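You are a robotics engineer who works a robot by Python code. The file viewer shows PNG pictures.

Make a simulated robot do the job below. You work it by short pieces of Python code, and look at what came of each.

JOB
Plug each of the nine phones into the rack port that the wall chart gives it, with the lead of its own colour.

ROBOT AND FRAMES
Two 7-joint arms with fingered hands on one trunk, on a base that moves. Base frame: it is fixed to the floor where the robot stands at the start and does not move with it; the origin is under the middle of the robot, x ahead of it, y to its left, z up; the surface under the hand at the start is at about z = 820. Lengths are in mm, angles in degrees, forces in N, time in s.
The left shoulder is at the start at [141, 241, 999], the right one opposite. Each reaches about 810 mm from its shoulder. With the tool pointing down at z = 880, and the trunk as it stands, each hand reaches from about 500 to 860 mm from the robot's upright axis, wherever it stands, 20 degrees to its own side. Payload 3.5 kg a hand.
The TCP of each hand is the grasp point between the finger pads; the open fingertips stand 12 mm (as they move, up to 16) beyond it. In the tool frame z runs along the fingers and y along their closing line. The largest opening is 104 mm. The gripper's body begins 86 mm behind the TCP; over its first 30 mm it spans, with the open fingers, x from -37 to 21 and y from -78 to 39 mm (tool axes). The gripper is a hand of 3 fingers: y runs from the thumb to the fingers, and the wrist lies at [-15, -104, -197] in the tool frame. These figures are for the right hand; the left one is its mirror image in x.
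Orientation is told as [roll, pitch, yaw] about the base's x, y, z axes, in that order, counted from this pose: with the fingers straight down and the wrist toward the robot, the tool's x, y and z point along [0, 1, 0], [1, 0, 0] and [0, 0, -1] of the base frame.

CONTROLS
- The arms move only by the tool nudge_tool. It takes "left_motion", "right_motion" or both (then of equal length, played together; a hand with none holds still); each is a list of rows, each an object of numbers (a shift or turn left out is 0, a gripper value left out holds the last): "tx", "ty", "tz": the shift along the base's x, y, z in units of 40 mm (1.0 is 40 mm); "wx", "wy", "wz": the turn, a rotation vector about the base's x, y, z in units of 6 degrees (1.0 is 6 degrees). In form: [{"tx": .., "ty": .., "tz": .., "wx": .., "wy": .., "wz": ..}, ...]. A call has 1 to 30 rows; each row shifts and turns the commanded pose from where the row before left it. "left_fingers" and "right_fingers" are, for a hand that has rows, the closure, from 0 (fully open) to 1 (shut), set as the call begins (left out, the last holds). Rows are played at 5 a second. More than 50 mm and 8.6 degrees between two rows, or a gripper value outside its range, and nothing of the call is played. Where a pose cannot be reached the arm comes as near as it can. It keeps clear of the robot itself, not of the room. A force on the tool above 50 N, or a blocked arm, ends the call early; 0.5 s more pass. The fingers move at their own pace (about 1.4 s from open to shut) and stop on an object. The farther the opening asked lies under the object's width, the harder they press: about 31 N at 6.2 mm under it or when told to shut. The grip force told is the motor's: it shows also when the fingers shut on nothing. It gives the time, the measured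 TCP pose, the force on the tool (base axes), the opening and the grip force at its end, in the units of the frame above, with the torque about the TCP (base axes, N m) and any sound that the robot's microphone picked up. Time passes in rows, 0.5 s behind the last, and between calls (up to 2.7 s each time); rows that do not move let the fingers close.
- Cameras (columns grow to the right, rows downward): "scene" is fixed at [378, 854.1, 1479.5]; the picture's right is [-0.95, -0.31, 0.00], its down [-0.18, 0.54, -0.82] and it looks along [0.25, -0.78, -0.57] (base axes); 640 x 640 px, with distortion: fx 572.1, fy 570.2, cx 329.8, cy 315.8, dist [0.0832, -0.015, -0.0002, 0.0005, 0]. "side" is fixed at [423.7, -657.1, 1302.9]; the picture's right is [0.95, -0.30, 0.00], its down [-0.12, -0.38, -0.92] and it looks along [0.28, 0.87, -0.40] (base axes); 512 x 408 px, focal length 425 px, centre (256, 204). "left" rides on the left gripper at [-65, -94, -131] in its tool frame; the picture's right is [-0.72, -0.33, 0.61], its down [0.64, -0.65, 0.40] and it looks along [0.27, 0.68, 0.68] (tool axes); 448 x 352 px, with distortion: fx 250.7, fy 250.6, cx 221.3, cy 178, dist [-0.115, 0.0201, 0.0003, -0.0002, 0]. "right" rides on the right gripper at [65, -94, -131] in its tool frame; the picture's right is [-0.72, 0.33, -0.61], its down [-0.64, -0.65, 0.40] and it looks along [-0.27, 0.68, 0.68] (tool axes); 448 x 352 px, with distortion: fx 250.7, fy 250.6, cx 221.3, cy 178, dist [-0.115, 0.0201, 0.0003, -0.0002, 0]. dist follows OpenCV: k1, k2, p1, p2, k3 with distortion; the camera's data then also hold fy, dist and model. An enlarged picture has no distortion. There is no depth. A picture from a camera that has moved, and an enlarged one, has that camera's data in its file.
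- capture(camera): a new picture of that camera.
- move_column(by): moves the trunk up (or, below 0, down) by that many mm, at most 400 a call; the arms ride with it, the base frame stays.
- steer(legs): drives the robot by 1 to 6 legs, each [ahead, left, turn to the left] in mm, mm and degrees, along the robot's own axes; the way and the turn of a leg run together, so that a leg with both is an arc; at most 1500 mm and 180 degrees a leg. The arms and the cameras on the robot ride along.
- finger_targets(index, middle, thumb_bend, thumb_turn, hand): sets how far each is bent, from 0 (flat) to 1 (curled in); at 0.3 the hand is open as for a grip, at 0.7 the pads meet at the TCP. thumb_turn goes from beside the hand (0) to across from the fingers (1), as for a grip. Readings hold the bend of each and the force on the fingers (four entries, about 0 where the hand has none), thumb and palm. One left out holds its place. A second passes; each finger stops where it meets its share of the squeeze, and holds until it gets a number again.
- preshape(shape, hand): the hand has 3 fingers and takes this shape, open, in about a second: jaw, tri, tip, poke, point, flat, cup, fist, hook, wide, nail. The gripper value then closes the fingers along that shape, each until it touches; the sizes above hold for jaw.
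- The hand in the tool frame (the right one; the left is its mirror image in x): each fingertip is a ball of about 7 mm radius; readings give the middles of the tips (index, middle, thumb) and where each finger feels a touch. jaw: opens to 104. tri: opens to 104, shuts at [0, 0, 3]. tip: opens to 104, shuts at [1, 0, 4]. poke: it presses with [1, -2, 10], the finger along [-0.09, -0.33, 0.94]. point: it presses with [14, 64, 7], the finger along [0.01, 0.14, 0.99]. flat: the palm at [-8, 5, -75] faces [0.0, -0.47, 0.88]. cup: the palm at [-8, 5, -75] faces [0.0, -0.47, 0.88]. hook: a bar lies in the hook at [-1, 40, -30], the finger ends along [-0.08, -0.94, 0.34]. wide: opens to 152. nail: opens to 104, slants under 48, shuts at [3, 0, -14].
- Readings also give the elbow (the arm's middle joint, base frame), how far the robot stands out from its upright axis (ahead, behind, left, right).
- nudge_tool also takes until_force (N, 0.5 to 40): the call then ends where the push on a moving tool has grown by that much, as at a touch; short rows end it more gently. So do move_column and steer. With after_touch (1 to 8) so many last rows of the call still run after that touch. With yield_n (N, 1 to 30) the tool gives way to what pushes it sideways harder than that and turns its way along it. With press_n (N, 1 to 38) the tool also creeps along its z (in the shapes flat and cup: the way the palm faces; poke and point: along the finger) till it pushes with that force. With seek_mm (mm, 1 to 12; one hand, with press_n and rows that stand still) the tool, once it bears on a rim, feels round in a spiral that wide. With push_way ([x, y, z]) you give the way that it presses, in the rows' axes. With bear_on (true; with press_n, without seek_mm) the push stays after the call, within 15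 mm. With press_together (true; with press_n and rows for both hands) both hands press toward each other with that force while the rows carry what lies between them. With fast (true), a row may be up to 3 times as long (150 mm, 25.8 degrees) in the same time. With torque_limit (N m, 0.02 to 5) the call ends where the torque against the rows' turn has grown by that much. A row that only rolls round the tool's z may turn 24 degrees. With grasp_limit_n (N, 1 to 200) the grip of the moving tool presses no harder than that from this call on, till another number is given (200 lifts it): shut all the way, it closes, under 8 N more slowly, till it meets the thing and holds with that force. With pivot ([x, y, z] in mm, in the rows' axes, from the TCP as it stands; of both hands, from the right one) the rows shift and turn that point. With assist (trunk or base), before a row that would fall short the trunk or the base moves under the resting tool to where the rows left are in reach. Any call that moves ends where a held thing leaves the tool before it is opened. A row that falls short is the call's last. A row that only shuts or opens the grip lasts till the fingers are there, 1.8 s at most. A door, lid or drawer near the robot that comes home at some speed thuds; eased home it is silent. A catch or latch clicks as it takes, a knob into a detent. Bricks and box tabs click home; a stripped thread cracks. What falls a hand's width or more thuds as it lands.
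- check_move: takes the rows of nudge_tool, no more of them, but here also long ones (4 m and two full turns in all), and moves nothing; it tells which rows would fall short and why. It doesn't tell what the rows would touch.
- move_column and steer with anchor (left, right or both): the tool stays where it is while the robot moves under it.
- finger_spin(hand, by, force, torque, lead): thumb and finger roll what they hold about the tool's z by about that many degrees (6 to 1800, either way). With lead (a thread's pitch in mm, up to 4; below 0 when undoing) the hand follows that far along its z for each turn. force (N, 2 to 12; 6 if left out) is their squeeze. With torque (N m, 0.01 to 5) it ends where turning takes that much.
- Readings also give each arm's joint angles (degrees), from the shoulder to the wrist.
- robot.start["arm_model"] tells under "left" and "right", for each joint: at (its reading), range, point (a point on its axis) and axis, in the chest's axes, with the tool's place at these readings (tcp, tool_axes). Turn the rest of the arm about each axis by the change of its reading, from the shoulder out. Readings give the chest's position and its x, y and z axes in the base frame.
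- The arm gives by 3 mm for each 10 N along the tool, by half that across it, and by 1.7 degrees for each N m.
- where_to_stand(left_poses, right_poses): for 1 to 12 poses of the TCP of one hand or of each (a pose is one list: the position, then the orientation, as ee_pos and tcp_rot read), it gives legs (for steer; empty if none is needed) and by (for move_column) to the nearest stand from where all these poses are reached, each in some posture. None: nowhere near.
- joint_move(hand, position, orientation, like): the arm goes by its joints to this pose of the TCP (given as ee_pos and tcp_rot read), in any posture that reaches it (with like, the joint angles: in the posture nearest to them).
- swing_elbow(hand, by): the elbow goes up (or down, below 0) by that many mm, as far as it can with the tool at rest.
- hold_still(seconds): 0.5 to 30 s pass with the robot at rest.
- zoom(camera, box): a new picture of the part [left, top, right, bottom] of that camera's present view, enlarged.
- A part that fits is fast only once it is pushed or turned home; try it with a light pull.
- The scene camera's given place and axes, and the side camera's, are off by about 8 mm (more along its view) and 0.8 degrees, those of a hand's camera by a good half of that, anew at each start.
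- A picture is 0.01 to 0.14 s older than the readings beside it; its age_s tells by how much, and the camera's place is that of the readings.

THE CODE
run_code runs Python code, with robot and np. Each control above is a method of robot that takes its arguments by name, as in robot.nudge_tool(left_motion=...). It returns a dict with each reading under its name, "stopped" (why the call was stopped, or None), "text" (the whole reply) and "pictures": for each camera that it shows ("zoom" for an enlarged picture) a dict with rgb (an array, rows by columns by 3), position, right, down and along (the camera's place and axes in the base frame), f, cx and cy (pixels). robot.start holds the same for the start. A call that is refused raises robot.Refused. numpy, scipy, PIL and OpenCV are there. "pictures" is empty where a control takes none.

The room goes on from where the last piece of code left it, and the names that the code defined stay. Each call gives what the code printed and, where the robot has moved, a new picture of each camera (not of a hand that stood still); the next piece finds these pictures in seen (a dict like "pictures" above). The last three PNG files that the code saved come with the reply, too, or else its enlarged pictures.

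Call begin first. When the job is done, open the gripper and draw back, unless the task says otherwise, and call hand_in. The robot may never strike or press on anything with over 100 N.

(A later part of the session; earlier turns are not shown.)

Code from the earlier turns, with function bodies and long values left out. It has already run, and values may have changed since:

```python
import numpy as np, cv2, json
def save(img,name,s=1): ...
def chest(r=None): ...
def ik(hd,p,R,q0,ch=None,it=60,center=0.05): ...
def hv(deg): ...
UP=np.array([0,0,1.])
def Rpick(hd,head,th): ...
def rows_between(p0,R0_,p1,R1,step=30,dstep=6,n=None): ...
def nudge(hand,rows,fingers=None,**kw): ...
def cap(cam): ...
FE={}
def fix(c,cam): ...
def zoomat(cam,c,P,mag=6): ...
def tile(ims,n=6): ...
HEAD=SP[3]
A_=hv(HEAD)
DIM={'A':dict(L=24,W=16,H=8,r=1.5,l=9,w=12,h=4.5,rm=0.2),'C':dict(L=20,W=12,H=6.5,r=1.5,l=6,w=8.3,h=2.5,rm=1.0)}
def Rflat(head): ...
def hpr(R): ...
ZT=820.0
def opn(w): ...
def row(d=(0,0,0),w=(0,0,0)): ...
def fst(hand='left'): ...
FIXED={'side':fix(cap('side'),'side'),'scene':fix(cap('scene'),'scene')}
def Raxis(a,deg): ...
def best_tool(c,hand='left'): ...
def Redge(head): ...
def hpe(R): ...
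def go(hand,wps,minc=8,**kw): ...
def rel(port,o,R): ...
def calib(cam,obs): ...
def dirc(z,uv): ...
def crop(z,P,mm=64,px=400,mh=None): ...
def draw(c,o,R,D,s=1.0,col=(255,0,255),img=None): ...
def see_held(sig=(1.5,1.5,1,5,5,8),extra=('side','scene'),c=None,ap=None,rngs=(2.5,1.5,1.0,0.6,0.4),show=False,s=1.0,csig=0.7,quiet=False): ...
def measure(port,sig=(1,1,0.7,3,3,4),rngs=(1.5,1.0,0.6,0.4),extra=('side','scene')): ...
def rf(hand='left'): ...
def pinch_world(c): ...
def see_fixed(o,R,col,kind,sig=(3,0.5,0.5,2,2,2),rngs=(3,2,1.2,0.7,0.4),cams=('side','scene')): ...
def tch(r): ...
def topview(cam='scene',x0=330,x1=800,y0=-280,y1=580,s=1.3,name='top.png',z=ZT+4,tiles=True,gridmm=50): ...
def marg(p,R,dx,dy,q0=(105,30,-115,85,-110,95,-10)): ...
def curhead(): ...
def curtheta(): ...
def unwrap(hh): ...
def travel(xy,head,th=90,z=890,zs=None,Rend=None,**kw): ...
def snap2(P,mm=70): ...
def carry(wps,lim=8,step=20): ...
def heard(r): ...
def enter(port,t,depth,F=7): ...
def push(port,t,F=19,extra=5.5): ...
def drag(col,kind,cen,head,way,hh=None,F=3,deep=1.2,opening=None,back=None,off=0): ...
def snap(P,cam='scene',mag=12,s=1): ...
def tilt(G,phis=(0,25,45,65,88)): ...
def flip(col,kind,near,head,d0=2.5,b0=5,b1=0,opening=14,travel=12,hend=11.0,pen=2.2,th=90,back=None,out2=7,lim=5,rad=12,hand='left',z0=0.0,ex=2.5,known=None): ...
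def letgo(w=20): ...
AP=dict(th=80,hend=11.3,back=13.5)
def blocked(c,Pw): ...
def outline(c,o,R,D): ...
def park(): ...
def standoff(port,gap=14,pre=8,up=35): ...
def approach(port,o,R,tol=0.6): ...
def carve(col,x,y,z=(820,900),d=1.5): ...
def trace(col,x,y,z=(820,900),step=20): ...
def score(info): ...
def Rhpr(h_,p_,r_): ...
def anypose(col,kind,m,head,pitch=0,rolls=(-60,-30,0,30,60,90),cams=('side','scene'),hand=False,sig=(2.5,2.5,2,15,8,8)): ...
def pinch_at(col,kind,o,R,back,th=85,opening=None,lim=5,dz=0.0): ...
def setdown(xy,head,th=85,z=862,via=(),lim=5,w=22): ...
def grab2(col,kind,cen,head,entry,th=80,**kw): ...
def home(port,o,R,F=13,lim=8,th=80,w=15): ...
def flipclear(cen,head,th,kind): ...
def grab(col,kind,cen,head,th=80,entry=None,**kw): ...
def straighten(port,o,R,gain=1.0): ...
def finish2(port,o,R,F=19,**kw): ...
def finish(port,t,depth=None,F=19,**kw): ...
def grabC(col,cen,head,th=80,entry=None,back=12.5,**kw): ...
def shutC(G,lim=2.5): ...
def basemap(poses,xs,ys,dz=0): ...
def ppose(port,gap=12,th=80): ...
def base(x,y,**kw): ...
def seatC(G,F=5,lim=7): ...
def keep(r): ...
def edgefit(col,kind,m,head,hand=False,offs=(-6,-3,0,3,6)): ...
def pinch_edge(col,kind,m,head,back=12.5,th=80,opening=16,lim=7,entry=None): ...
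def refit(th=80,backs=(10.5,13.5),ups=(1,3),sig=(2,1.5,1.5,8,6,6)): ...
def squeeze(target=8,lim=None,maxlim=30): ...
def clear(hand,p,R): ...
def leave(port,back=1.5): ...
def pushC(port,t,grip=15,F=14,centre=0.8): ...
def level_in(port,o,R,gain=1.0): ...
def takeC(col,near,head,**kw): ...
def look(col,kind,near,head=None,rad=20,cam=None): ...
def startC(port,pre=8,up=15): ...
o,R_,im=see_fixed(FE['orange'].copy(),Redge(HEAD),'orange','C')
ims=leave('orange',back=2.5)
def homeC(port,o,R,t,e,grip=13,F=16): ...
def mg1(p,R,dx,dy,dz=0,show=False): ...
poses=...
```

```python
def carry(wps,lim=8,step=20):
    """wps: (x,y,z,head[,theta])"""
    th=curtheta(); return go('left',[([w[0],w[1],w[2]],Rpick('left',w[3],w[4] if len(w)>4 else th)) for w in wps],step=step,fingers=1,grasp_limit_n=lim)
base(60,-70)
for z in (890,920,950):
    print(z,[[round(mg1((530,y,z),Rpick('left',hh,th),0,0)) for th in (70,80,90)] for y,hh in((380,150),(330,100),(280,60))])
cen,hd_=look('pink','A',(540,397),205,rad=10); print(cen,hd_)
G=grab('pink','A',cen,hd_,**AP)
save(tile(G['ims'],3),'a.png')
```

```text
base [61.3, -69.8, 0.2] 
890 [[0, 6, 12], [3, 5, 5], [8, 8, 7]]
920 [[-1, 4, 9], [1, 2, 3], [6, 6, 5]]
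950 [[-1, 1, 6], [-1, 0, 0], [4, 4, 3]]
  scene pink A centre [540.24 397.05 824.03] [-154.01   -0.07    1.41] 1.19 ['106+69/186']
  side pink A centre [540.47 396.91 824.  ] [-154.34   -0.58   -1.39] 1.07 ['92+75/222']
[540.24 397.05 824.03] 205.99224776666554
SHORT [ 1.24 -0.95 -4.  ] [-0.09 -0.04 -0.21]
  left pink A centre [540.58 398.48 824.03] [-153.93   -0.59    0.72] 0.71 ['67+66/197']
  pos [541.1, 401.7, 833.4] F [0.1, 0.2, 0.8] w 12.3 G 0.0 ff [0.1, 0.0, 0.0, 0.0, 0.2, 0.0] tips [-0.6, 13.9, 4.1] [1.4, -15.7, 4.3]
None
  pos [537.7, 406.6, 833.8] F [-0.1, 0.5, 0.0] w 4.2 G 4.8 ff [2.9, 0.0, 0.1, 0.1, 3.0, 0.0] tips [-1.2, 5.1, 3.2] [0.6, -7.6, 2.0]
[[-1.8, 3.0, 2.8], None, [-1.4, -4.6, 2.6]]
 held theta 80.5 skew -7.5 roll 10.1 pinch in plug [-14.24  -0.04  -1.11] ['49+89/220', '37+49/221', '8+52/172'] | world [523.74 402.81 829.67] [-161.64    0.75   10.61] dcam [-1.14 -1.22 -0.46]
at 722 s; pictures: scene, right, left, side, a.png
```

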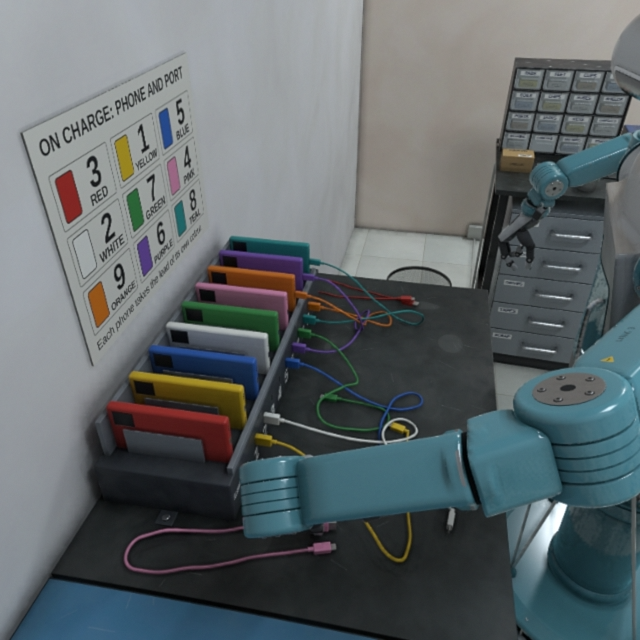

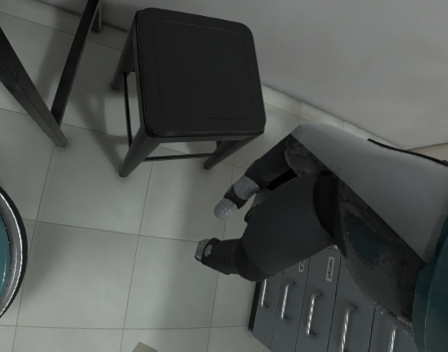

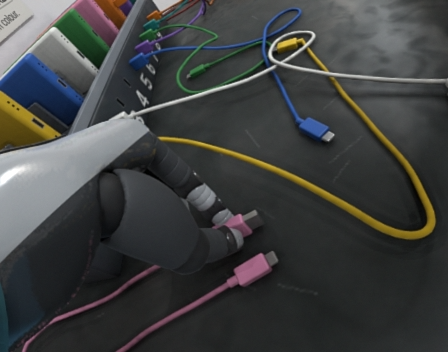

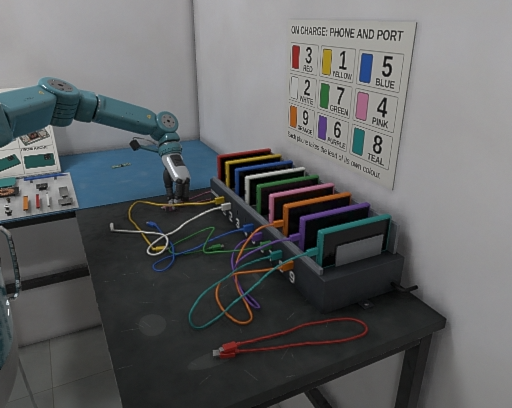

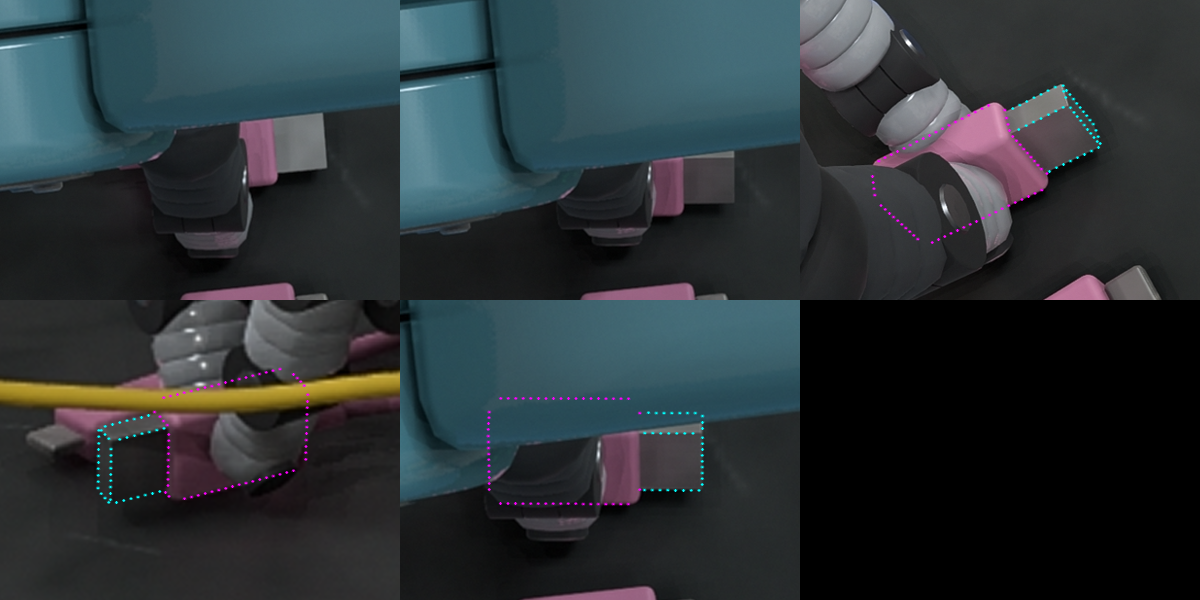

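```python
nudge('left',[{}]*2,fingers=1,grasp_limit_n=8); nudge('left',[row(UP*8)]*2)
carry([(530,410,885,205,85)],lim=8)
keep(robot.move_column(by=70)); fst()
carry([(530,400,955,150,88),(530,370,955,100,88),(535,330,955,55,85),(545,280,950,20,80)],lim=8); fst()
o,R_,ims,c=see_held(sig=(1.5,1.5,1,8,8,8))
save(tile(ims,3),'a.png')
```

```text
pos [530.2, 409.0, 954.5] F [0.3, 0.5, -0.8] w 2.0 G 7.5 ff [5.9, 0.1, 0.0, 0.1, 5.9, 0.2] tips [-1.2, 5.1, 3.2] [-1.5, -6.9, 2.4]
  pos [545.3, 280.1, 952.2] F [0.1, 0.0, 0.2] w 2.2 G 8.2 ff [6.2, 0.1, 0.1, 0.0, 5.9, 0.1] tips [-0.4, 4.7, 3.7] [-0.7, -7.2, 3.3]
 held theta 83.1 skew -6.5 roll 8.6 pinch in plug [-13.98  -0.5   -0.77] ['45+62/220', '37+45/185', '56+67/197'] | world [559.03 282.53 949.35] [13.2   3.41  8.18] dcam [-0.24 -0.91 -0.97]
at 736 s; pictures: scene, right, left, side, a.png
```

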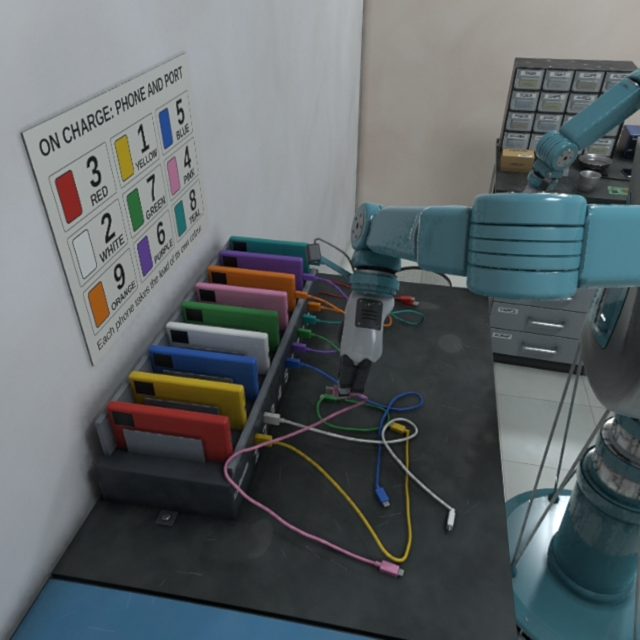

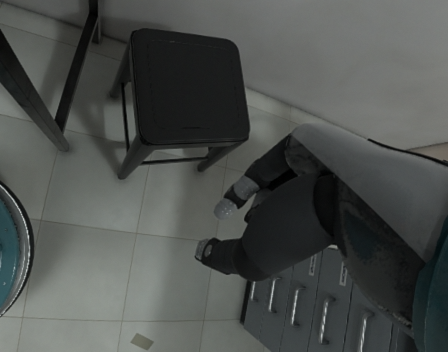

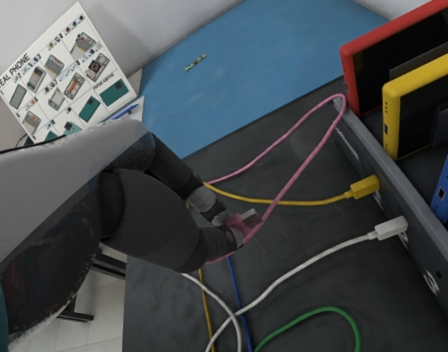

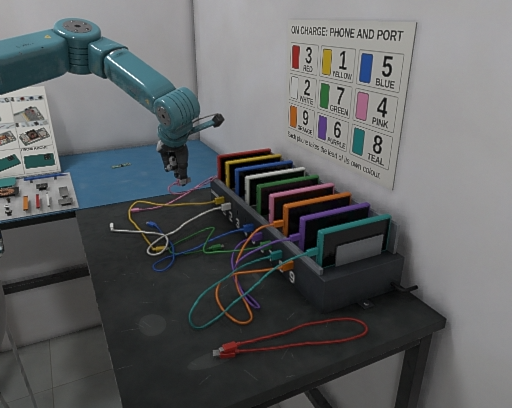

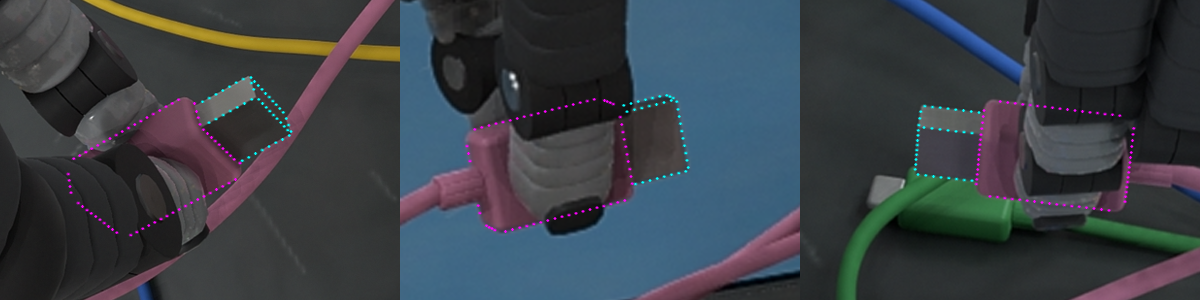

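```python
P=np.array([640,430,880.]); c=fix(cap('left'),'left')
ims=[crop(fix(zoomat(e,FIXED[e],P,5),e),P,130,px=480)['rgb'] for e in('scene','side')]+[cv2.resize(zoomat('left',c,P,4)['rgb'],(480,480))]
Q=np.array([530,285,930.]); ims+=[crop(fix(zoomat(e,FIXED[e],Q,5),e),Q,130,px=480)['rgb'] for e in('scene','side')]
save(tile(ims,3),'a.png'); trace('pink',(440,680),(250,500),z=(820,960))
```

```text
(450,431 h3) | (470,429 h2) | (490,429 h4) | (510,427 h7) | (530,256 h107) (530,261 h93) (530,272 h102) (530,276 h127) (530,295 h119) (530,429 h14) (530,449 h45) | (550,285 h94) (550,432 h21) (550,439 h34) (550,454 h59) | (570,309 h90) (570,434 h33) | (590,332 h89) (590,431 h41) | (610,352 h88) (610,430 h51) | (630,372 h88) (630,429 h60) | (650,387 h86) (650,424 h71) |  |
at 737 s; pictures: a.png
```

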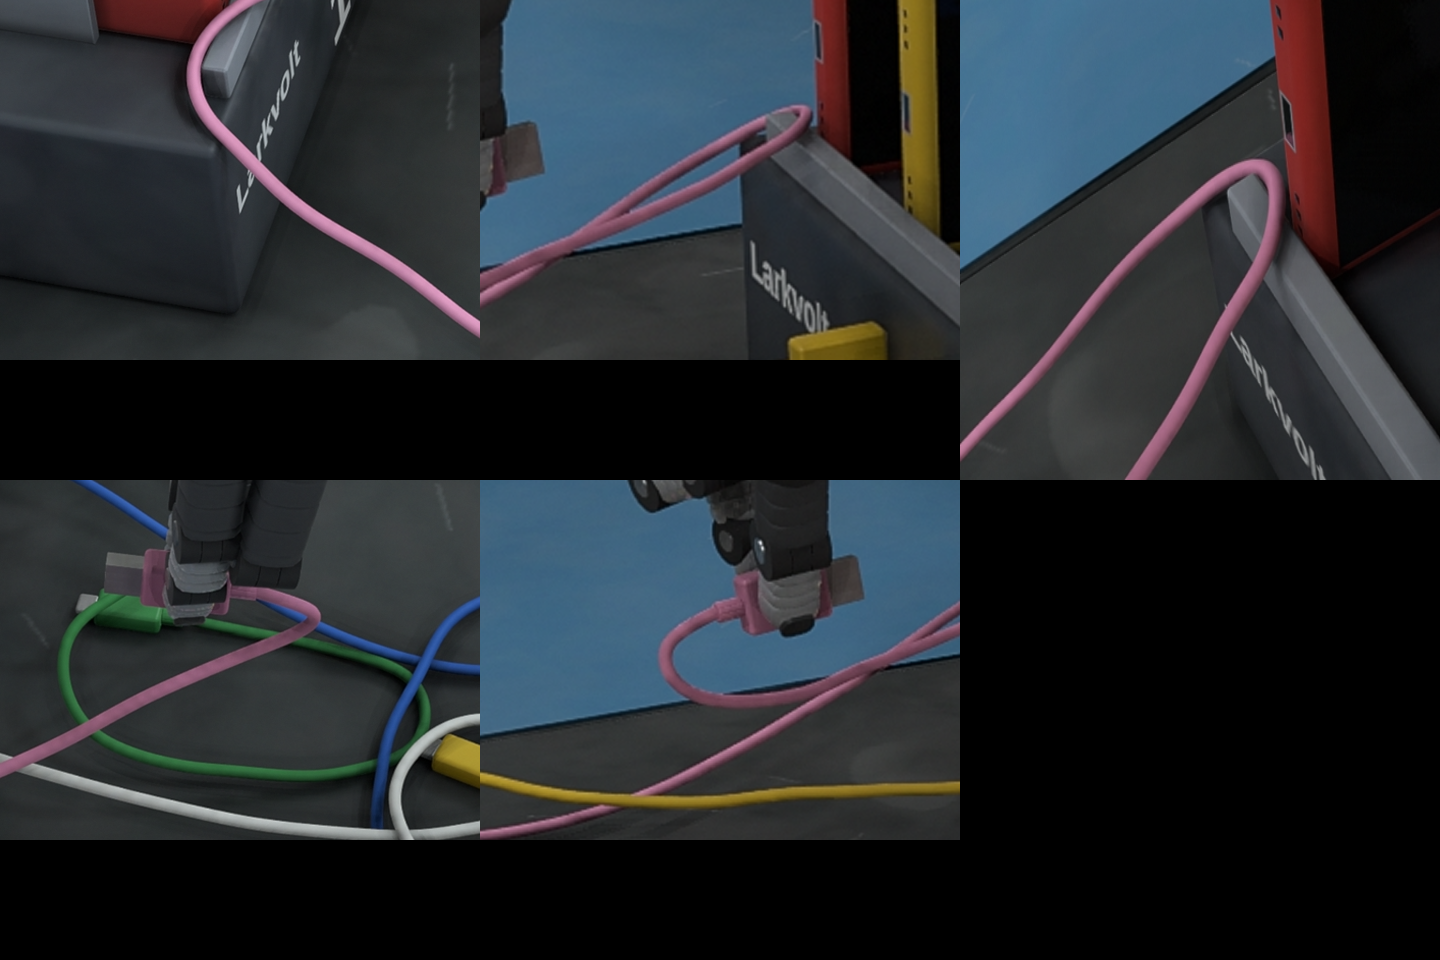

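```python
carry([(590,340,1020,5),(600,350,1150,-15)],lim=8); fst()
P=np.array([630,420,930.]); ims=[crop(fix(zoomat(e,FIXED[e],P,3),e),P,250,px=480)['rgb'] for e in('scene','side')]
save(tile(ims,2),'a.png')
```

```text
pos [600.0, 351.1, 1149.0] F [-0.7, -0.4, 0.8] w 3.1 G 8.0 ff [5.9, 0.0, 0.0, 0.1, 5.9, 0.1] tips [-0.4, 4.7, 3.7] [-0.8, -6.8, 2.5]
at 740 s; pictures: scene, left, side, a.png
```

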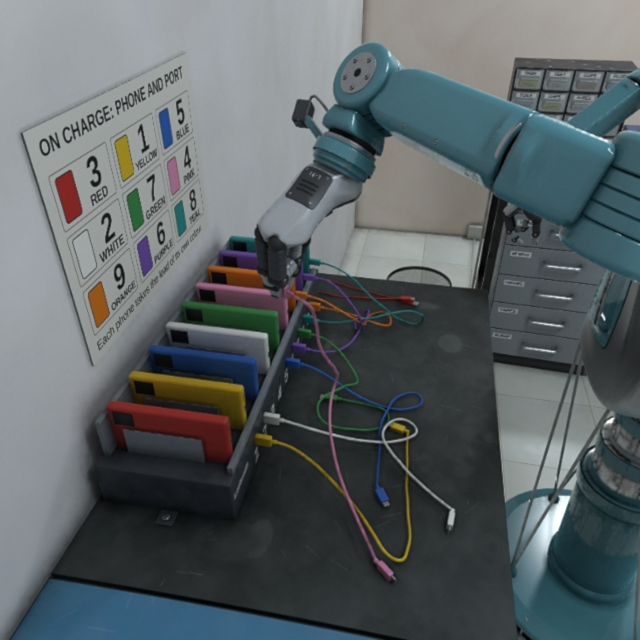

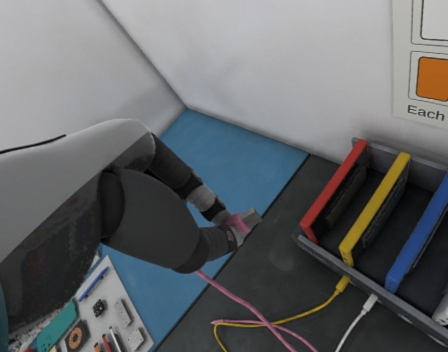

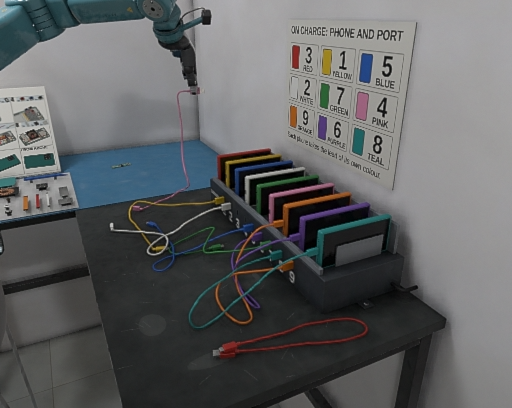

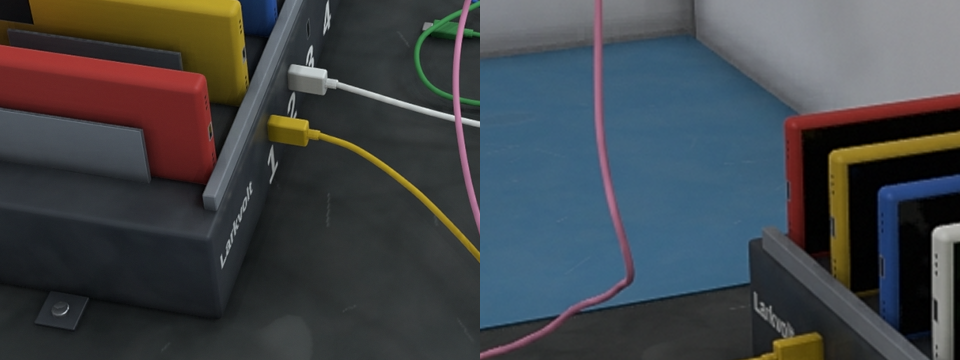

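```python
carry([(580,270,1090,-10)],lim=8)
keep(robot.move_column(by=-70)); fst()
carry([(590,205,960,5),(612,189,915,12)],lim=8); fst()
o,R_,ims,t,e=standoff('4')
save(tile(ims,3),'a.png')
```

```text
pos [579.4, 268.0, 1021.9] F [0.4, 0.4, 0.2] w 3.4 G 7.8 ff [5.6, 0.1, 0.0, 0.0, 5.6, 0.0] tips [-0.4, 4.7, 3.7] [-0.5, -7.2, 2.8]
  pos [612.0, 189.1, 913.6] F [-0.5, -0.5, 0.3] w 2.8 G 7.7 ff [6.0, 0.0, 0.1, 0.1, 6.0, 0.0] tips [-0.4, 4.7, 3.7] [-0.5, -7.2, 2.8]
 held theta 79.7 skew -8.8 roll 7.9 pinch in plug [-13.88  -0.29  -0.33] ['44+70/220', '41+50/186', '45+69/182'] | world [626.06 189.9  910.15] [ 3.04 -0.07  7.94] dcam [-0.06  0.08 -0.53]
 end clearance (5.1, 'thMCP', 'rack')
 held theta 79.3 skew -8.6 roll 7.3 pinch in plug [-13.88  -0.53  -0.4 ] ['46+49/220', '25+45/183', '58+60/184'] | world [654.11 195.69 866.93] [ 8.7  -0.27 -0.38] dcam [-0.6  -0.67 -0.87]
  >> tip vs port (in,left,up) [-14.3    0.43  -0.75] turn (roll,pitch down,yaw) [0.38 0.27 0.53]
at 748 s; pictures: scene, right, left, side, a.png
```

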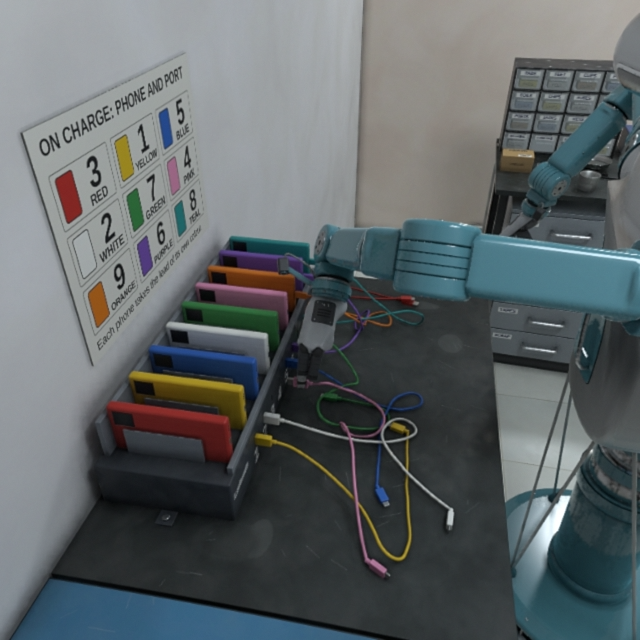

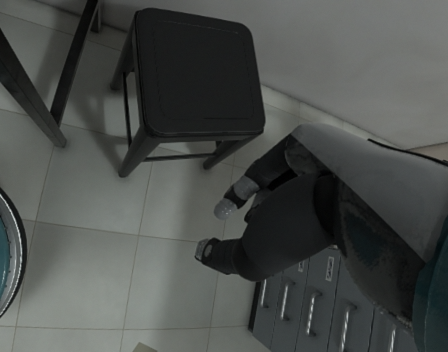

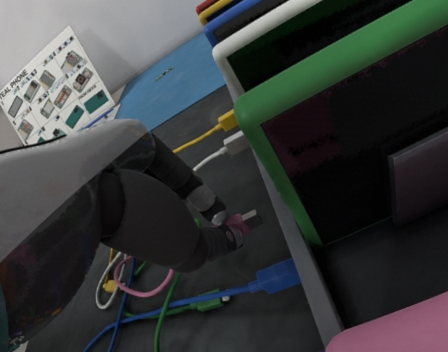

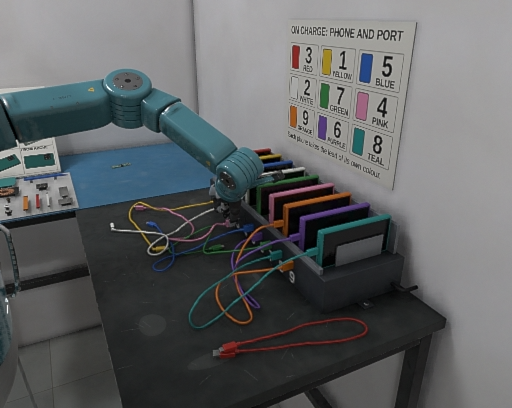

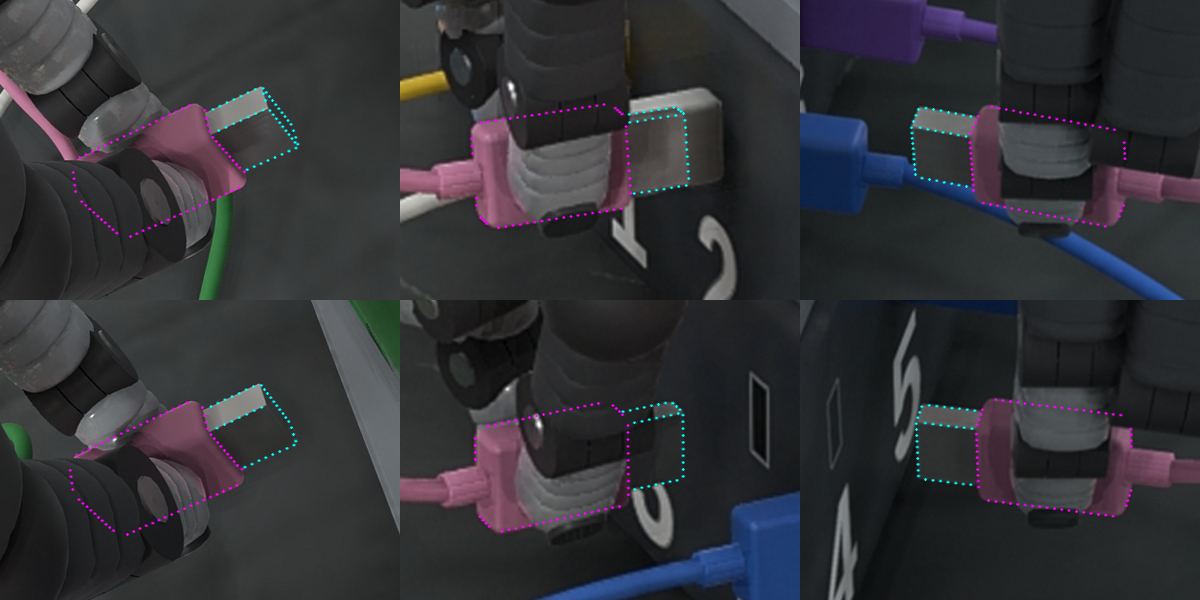

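```python
nudge('left',[{}]*2,fingers=1,grasp_limit_n=9); fst()
o,R_,im0,t,e=approach('4',o,R_,tol=0.8)
save(tile(im0,3),'b.png')
if np.abs(t[1:]).max()<1.5 and np.abs(e).max()<2.5:
    finish('4',t,depth=7.5,w=17); park(); topview();
```

```text
pos [639.9, 193.9, 871.1] F [0.3, 0.9, 0.4] w 1.8 G 8.8 ff [6.3, 0.0, 0.1, 0.0, 6.3, 0.0] tips [-0.5, 5.2, 3.9] [-0.5, -7.2, 2.8]
 held theta 79.9 skew -7.8 roll 8.2 pinch in plug [-13.37  -0.35  -0.45] ['36+30/162', '31+26/183', '58+68/183'] | world [663.58 197.5  868.03] [8.89 0.51 0.46] dcam [ 0.51  0.46 -0.71]
  >> tip vs port (in,left,up) [-4.67  0.9   0.48] turn (roll,pitch down,yaw) [-0.45 -0.51  0.72]
 held theta 80.0 skew -8.0 roll 8.7 pinch in plug [-13.95  -0.34  -0.4 ] ['47+12/141', '30+33/184', '56+63/183'] | world [666.   196.52 867.77] [8.   0.04 1.  ] dcam [-0.61 -0.73 -0.83]
  >> tip vs port (in,left,up) [-2.41 -0.57  0.14] turn (roll,pitch down,yaw) [-1.   -0.04 -0.17]
 enter: F [-5.13  0.84 -0.4 ]  []
 held theta 80.0 skew -11.1 roll 8.0 pinch in plug [-12.23  -0.32   0.19] ['2+0/73', '35+7/139', '55+20/137'] | world [672.16 198.56 867.84] [ 4.83 -0.44  0.43] dcam [-0.17  0.39 -0.27]
  >> tip vs port (in,left,up) [3.96 0.02 0.13] turn (roll,pitch down,yaw) [-0.42  0.45 -3.34]
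 fixed ['50+17/138', '70+17/136'] released [ 4.06 -0.05 -0.08] [ 0.86  4.28 -2.78]
 home: f0 0.0 F [-14.38   1.86  -0.3 ]  []
 fixed ['67+0/119', '72+2/117'] pushed [ 8.23 -0.09 -0.  ] [ 1.42  3.2  -3.84]
 straighten -2.4 -2.1
  [sound] ['heard: snap']
 fixed ['72+0/115', '80+0/114'] [10.27 -0.14  0.13] [ 0.76  0.57 -1.18] [-11.31   2.13  -0.6 ]
 push: f0 11.3 F [-17.     1.94   0.  ]  []
 fixed ['62+0/110', '59+0/99'] pushed [10.47 -0.09  0.3 ] [ 0.27 -0.97 -0.69]
 fixed ['81+0/115', '107+0/112'] left alone [10.37 -0.06  0.14] [ 0.87 -0.1  -0.03]
at 767 s; pictures: scene, left, side, b.png, a.png, top.png
```

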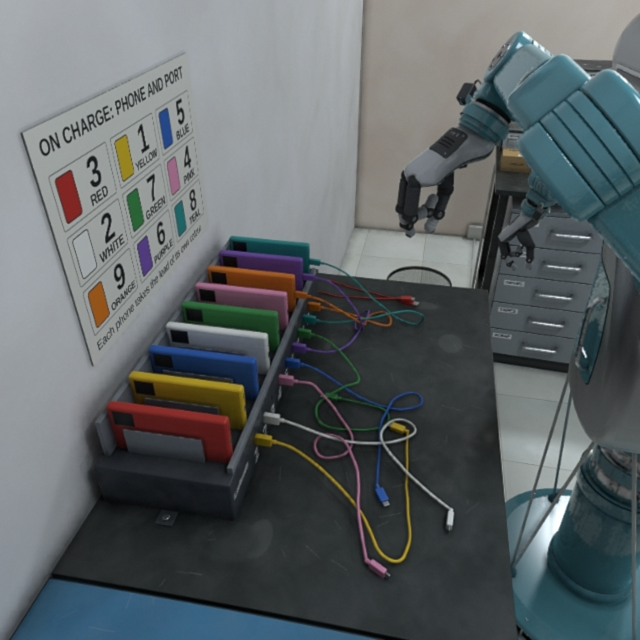

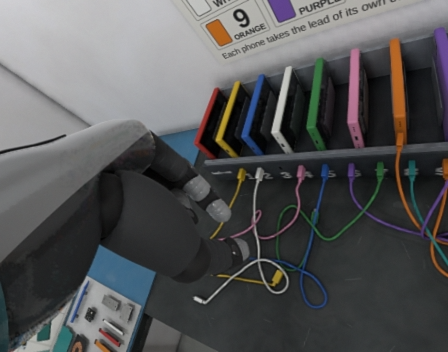

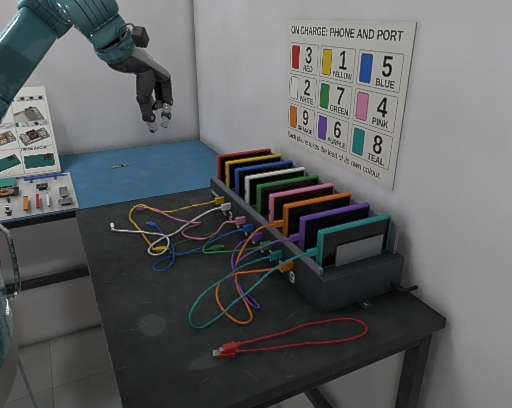

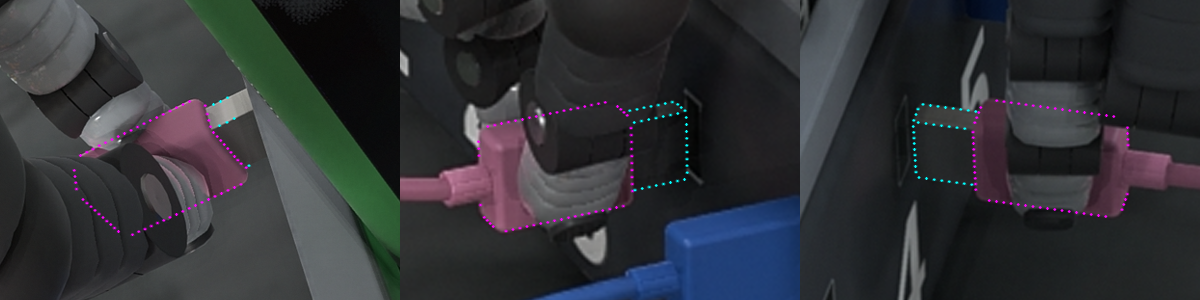

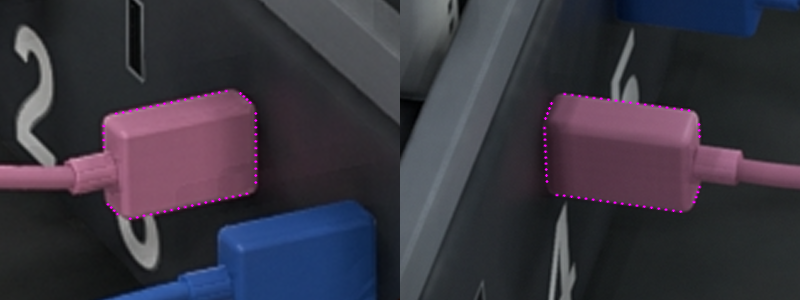

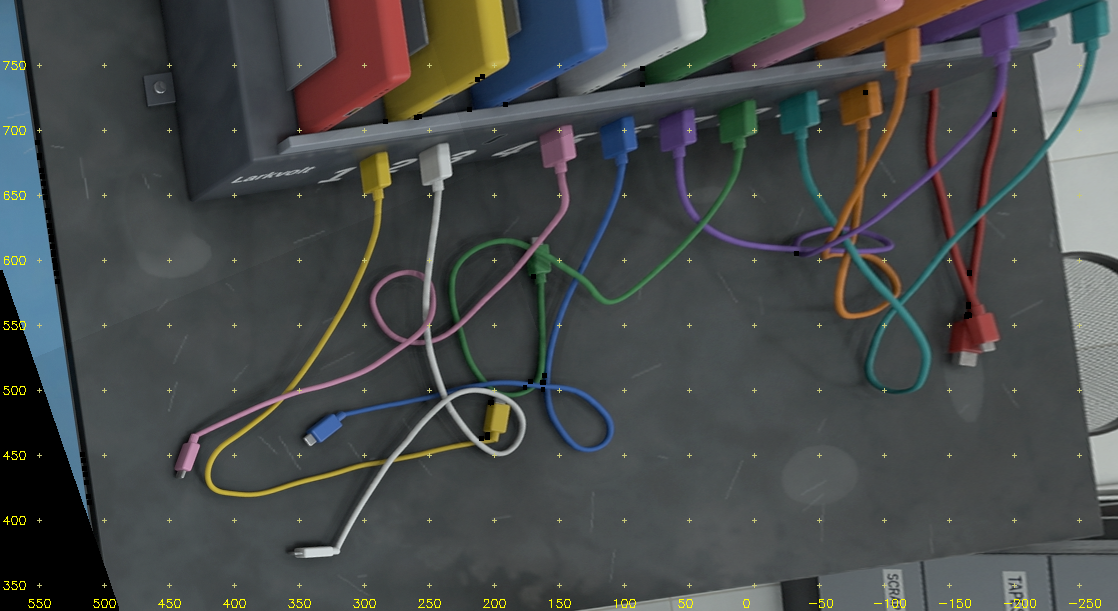

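```python
trace('pink',(540,660),(170,260)); trace('green',(550,630),(100,240),step=10); trace('blue',(560,660),(130,190))
o,R_,ims=anypose('green','C',(598,165,823.5),2,rolls=(0,30,-30))
o2,R2,im2=anypose('pink','C',(450,437,825),160,rolls=(0,45,-45,90))
P=np.array([600,170,840.]); ims+=[crop(fix(zoomat(e,FIXED[e],P,5),e),P,130,px=400)['rgb'] for e in('side','scene')]
save(tile(ims+im2,2),'a.png')
```

```text
(550,228 h5) (550,241 h24) (550,249 h37) (550,258 h14) | (570,209 h8) (570,229 h38) (570,258 h18) | (590,194 h17) | (610,189 h31) | (630,193 h49) | (650,194 h47) | 
(555,154 h43) (555,161 h2) (555,186 h26) | (565,127 h22) (565,138 h21) (565,143 h50) (565,162 h39) (565,162 h2) (565,186 h26) (565,229 h2) (565,128 h34) | (575,113 h28) (575,126 h44) (575,136 h14) (575,135 h56) (575,151 h25) (575,163 h3) (575,168 h37) (575,171 h11) (575,187 h27) (575,231 h2) | (585,106 h33) (585,111 h39) (585,125 h57) (585,142 h10) (585,150 h14) (585,163 h3) (585,166 h25) (585,178 h16) (585,181 h31) (585,190 h26) (585,231 h3) | (595,102 h40) (595,149 h5) (595,160 h6) (595,167 h2) (595,181 h23) (595,189 h25) (595,229 h5) | (605,160 h2) (605,166 h5) (605,191 h21) (605,219 h5) (605,195 h18) |  |  | 
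(570,157 h17) | (590,155 h27) | (610,153 h36) | (630,151 h43) | (650,151 h47) | 
  pose green C mid [600.08 165.35 823.37] [5.82 0.28 0.69] ['86+27/117', '51+18/119'] dcam [-0.02  0.01 -0.01]
  pose pink C mid [448.15 437.22 825.7 ] [159.83  -0.3   87.81] ['60+10/120', '88+27/128'] dcam [-0.05 -0.   -0.  ]
at 767 s; pictures: a.png
```

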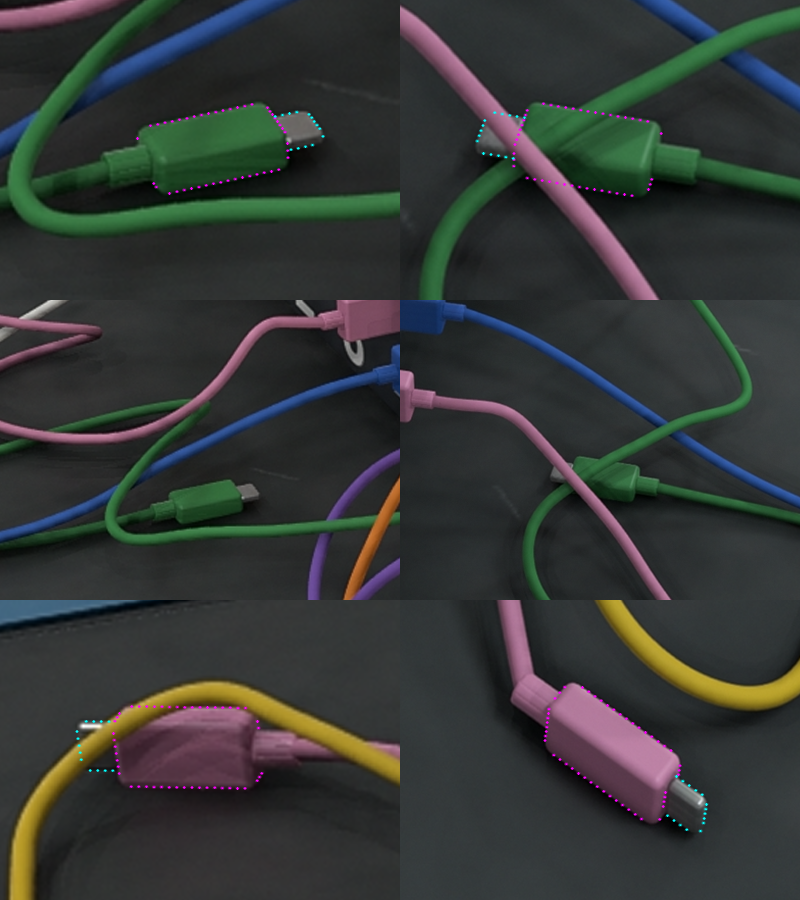

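```python
def flip2(col,kind,o,Rp,d0=3.0,b0=4,b1=1,opening=11,travel=8,hend=10.8,pen=2.2,th=80,back=12.5,ex=3):
    """first part of the flip, from where the hand is now (tips at or above the plug's top), plug pose given"""
    D=DIM[kind]; c=fix(cap('left'),'left'); head=unwrap(hpr(Rp)[0]); a=hv(head); u=-np.cross(UP,a); cen=o-a*back
    pb,Rc,pc=best_tool(c); tb=np.array([0,-(opening/2+7.8),3.2]); T=pb+Rc@tb
    R=Raxis(a,-b0)@Rpick('left',head,th); h0=D['H']+7.8-pen; tgt=cen+u*(D['W']/2-d0); tgt[2]=ZT+h0
    W=[(tgt+UP*4.5,R,3),(tgt+UP*2,R,1),(tgt,R,2)]
    for f in (0.2,0.4,0.6,0.8,1.0): W.append((tgt+u*travel*f+UP*(hend-h0)*f**ex,Raxis(a,-(b0+(b1-b0)*f))@Rpick('left',head,th),1))
    rows=[];p0,R0_=T-Rc@tb,Rc
    for q,Rq,n in W:
        p1=q-Rq@tb; rows+=rows_between(p0,R0_,p1,Rq,n=n); p0,R0_=p1,Rq
    nudge('left',rows); fst()
    return dict(cen=cen,u=u,a=a,ims=[],kind=kind,col=col,back=back,hand='left')
def endC(G):
    ph,o,R,ims=tilt(G); G['ph']=ph; ok=False
    if 30<ph<75:
        nudge('left',[row(G['u']*1.1-UP*0.5)]*3); fst(); ph,o,R,ims=tilt(G); G['ph']=ph
    if 38<ph<100:
        ims=ims+shutC(G)
        if 70<G['ph']<105: ims=ims+seatC(G); ok=True
    save(tile(ims,3),'b.png')
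    if not ok: raise RuntimeError('flip failed')
oG,RG=o.copy(),R_.copy()
print(flipclear((600,165),6,80,'C'))
travel((613,172),6,80,z=900,fingers=opn(1),step=40,dstep=8)
r=go('left',[([613,172,842],Rpick('left',6,80))],step=8,until_force=3); fst()
nudge('left',[{}]*2,fingers=opn(11)); go('left',[([600,174,842],Rpick('left',6,80))],step=5); fst()
o,R_,ims=anypose('green','C',oG-RG[:,0]*11,6,rolls=(0,),hand=True,sig=(1,1,0.2,2,2,4))
P=np.array([600,170,840.]); ims+=[crop(fix(zoomat(e,FIXED[e],P,5),e),P,130,px=400)['rgb'] for e in('side','scene')]
save(tile(ims,3),'a.png')
```

```text
(25.5, 'mPIP', 'table')
  pos [612.9, 172.2, 844.1] F [0.3, 0.2, -0.1] w 0.0 G 8.3 ff [0.1, 0.1, 0.0, 0.0, 0.0, 0.0] tips [-2.1, 5.7, 4.2] [0.4, -4.1, 2.6]
  pos [600.3, 173.9, 840.4] F [0.3, -0.1, -0.7] w 9.3 G 0.0 ff [0.0, 0.1, 0.0, 0.1, 0.1, 0.1] tips [-0.6, 11.6, 4.5] [0.1, -13.5, 3.6]
  pose green C mid [599.93 163.49 824.09] [ 4.95  1.78 -1.12] ['21+12/127', '46+21/117', '5+13/120'] dcam [-1.04 -1.23  0.65]
at 775 s; pictures: scene, left, side, a.png
```

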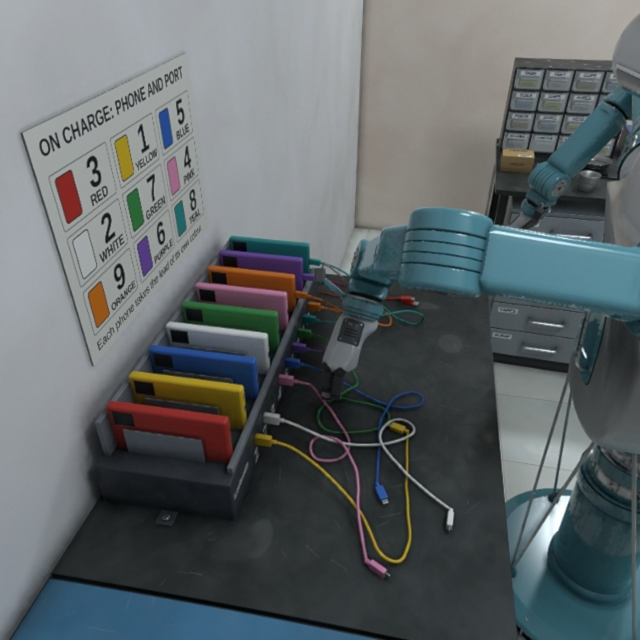

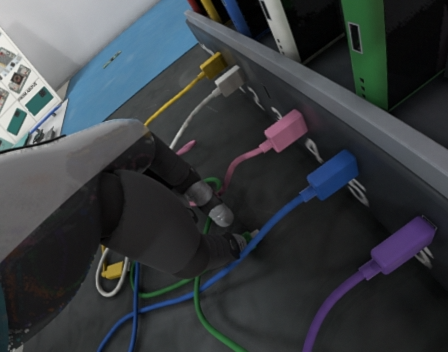

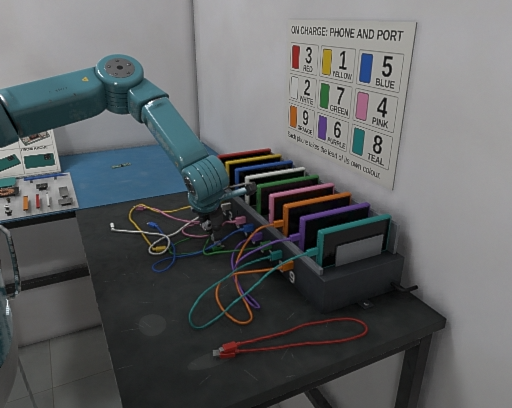

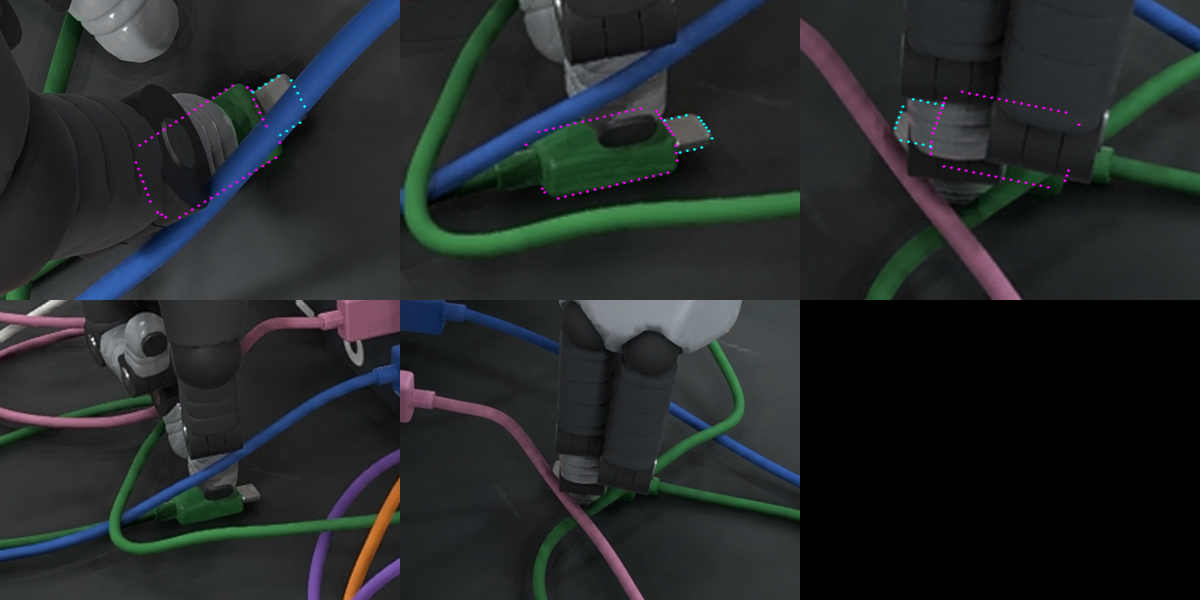

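```python
Rp=Rflat(5.3); o=np.array([600,164.0,823.5])+Rp[:,0]*11
G=flip2('green','C',o,Rp)
endC(G)
```

```text
pos [598.2, 164.5, 835.0] F [0.7, 0.0, 0.7] w 8.6 G 0.1 ff [0.1, 0.0, 0.1, 0.1, 0.5, 0.0] tips [-0.6, 11.6, 4.5] [0.9, -15.4, 3.3]
  tilt 39 ['25+14/128', '10+17/120', '3+26/126'] pivot moved -0.7 z -0.2 thumb 9.3 11.9 index -17.7 10.6
  pos [598.0, 162.5, 832.0] F [-0.2, 0.3, 1.9] w 11.0 G 0.1 ff [0.8, 0.1, 0.0, 0.0, 0.1, 0.0] tips [-0.6, 11.6, 4.5] [-0.6, -14.8, 3.0]
  tilt 9 ['50+14/128', '8+14/118', '5+15/118'] pivot moved 2.0 z -1.0 thumb 8.4 8.8 index -18.0 6.9
Traceback (most recent call last):
  File "code151", line 3, in <module>
    endC(G)
    ~~~~^^^
  File "code150", line 21, in endC
    if not ok: raise RuntimeError('flip failed')
               ^^^^^^^^^^^^^^^^^^^^^^^^^^^^^^^^^
RuntimeError: flip failed
at 778 s; pictures: scene, left, side, b.png
```

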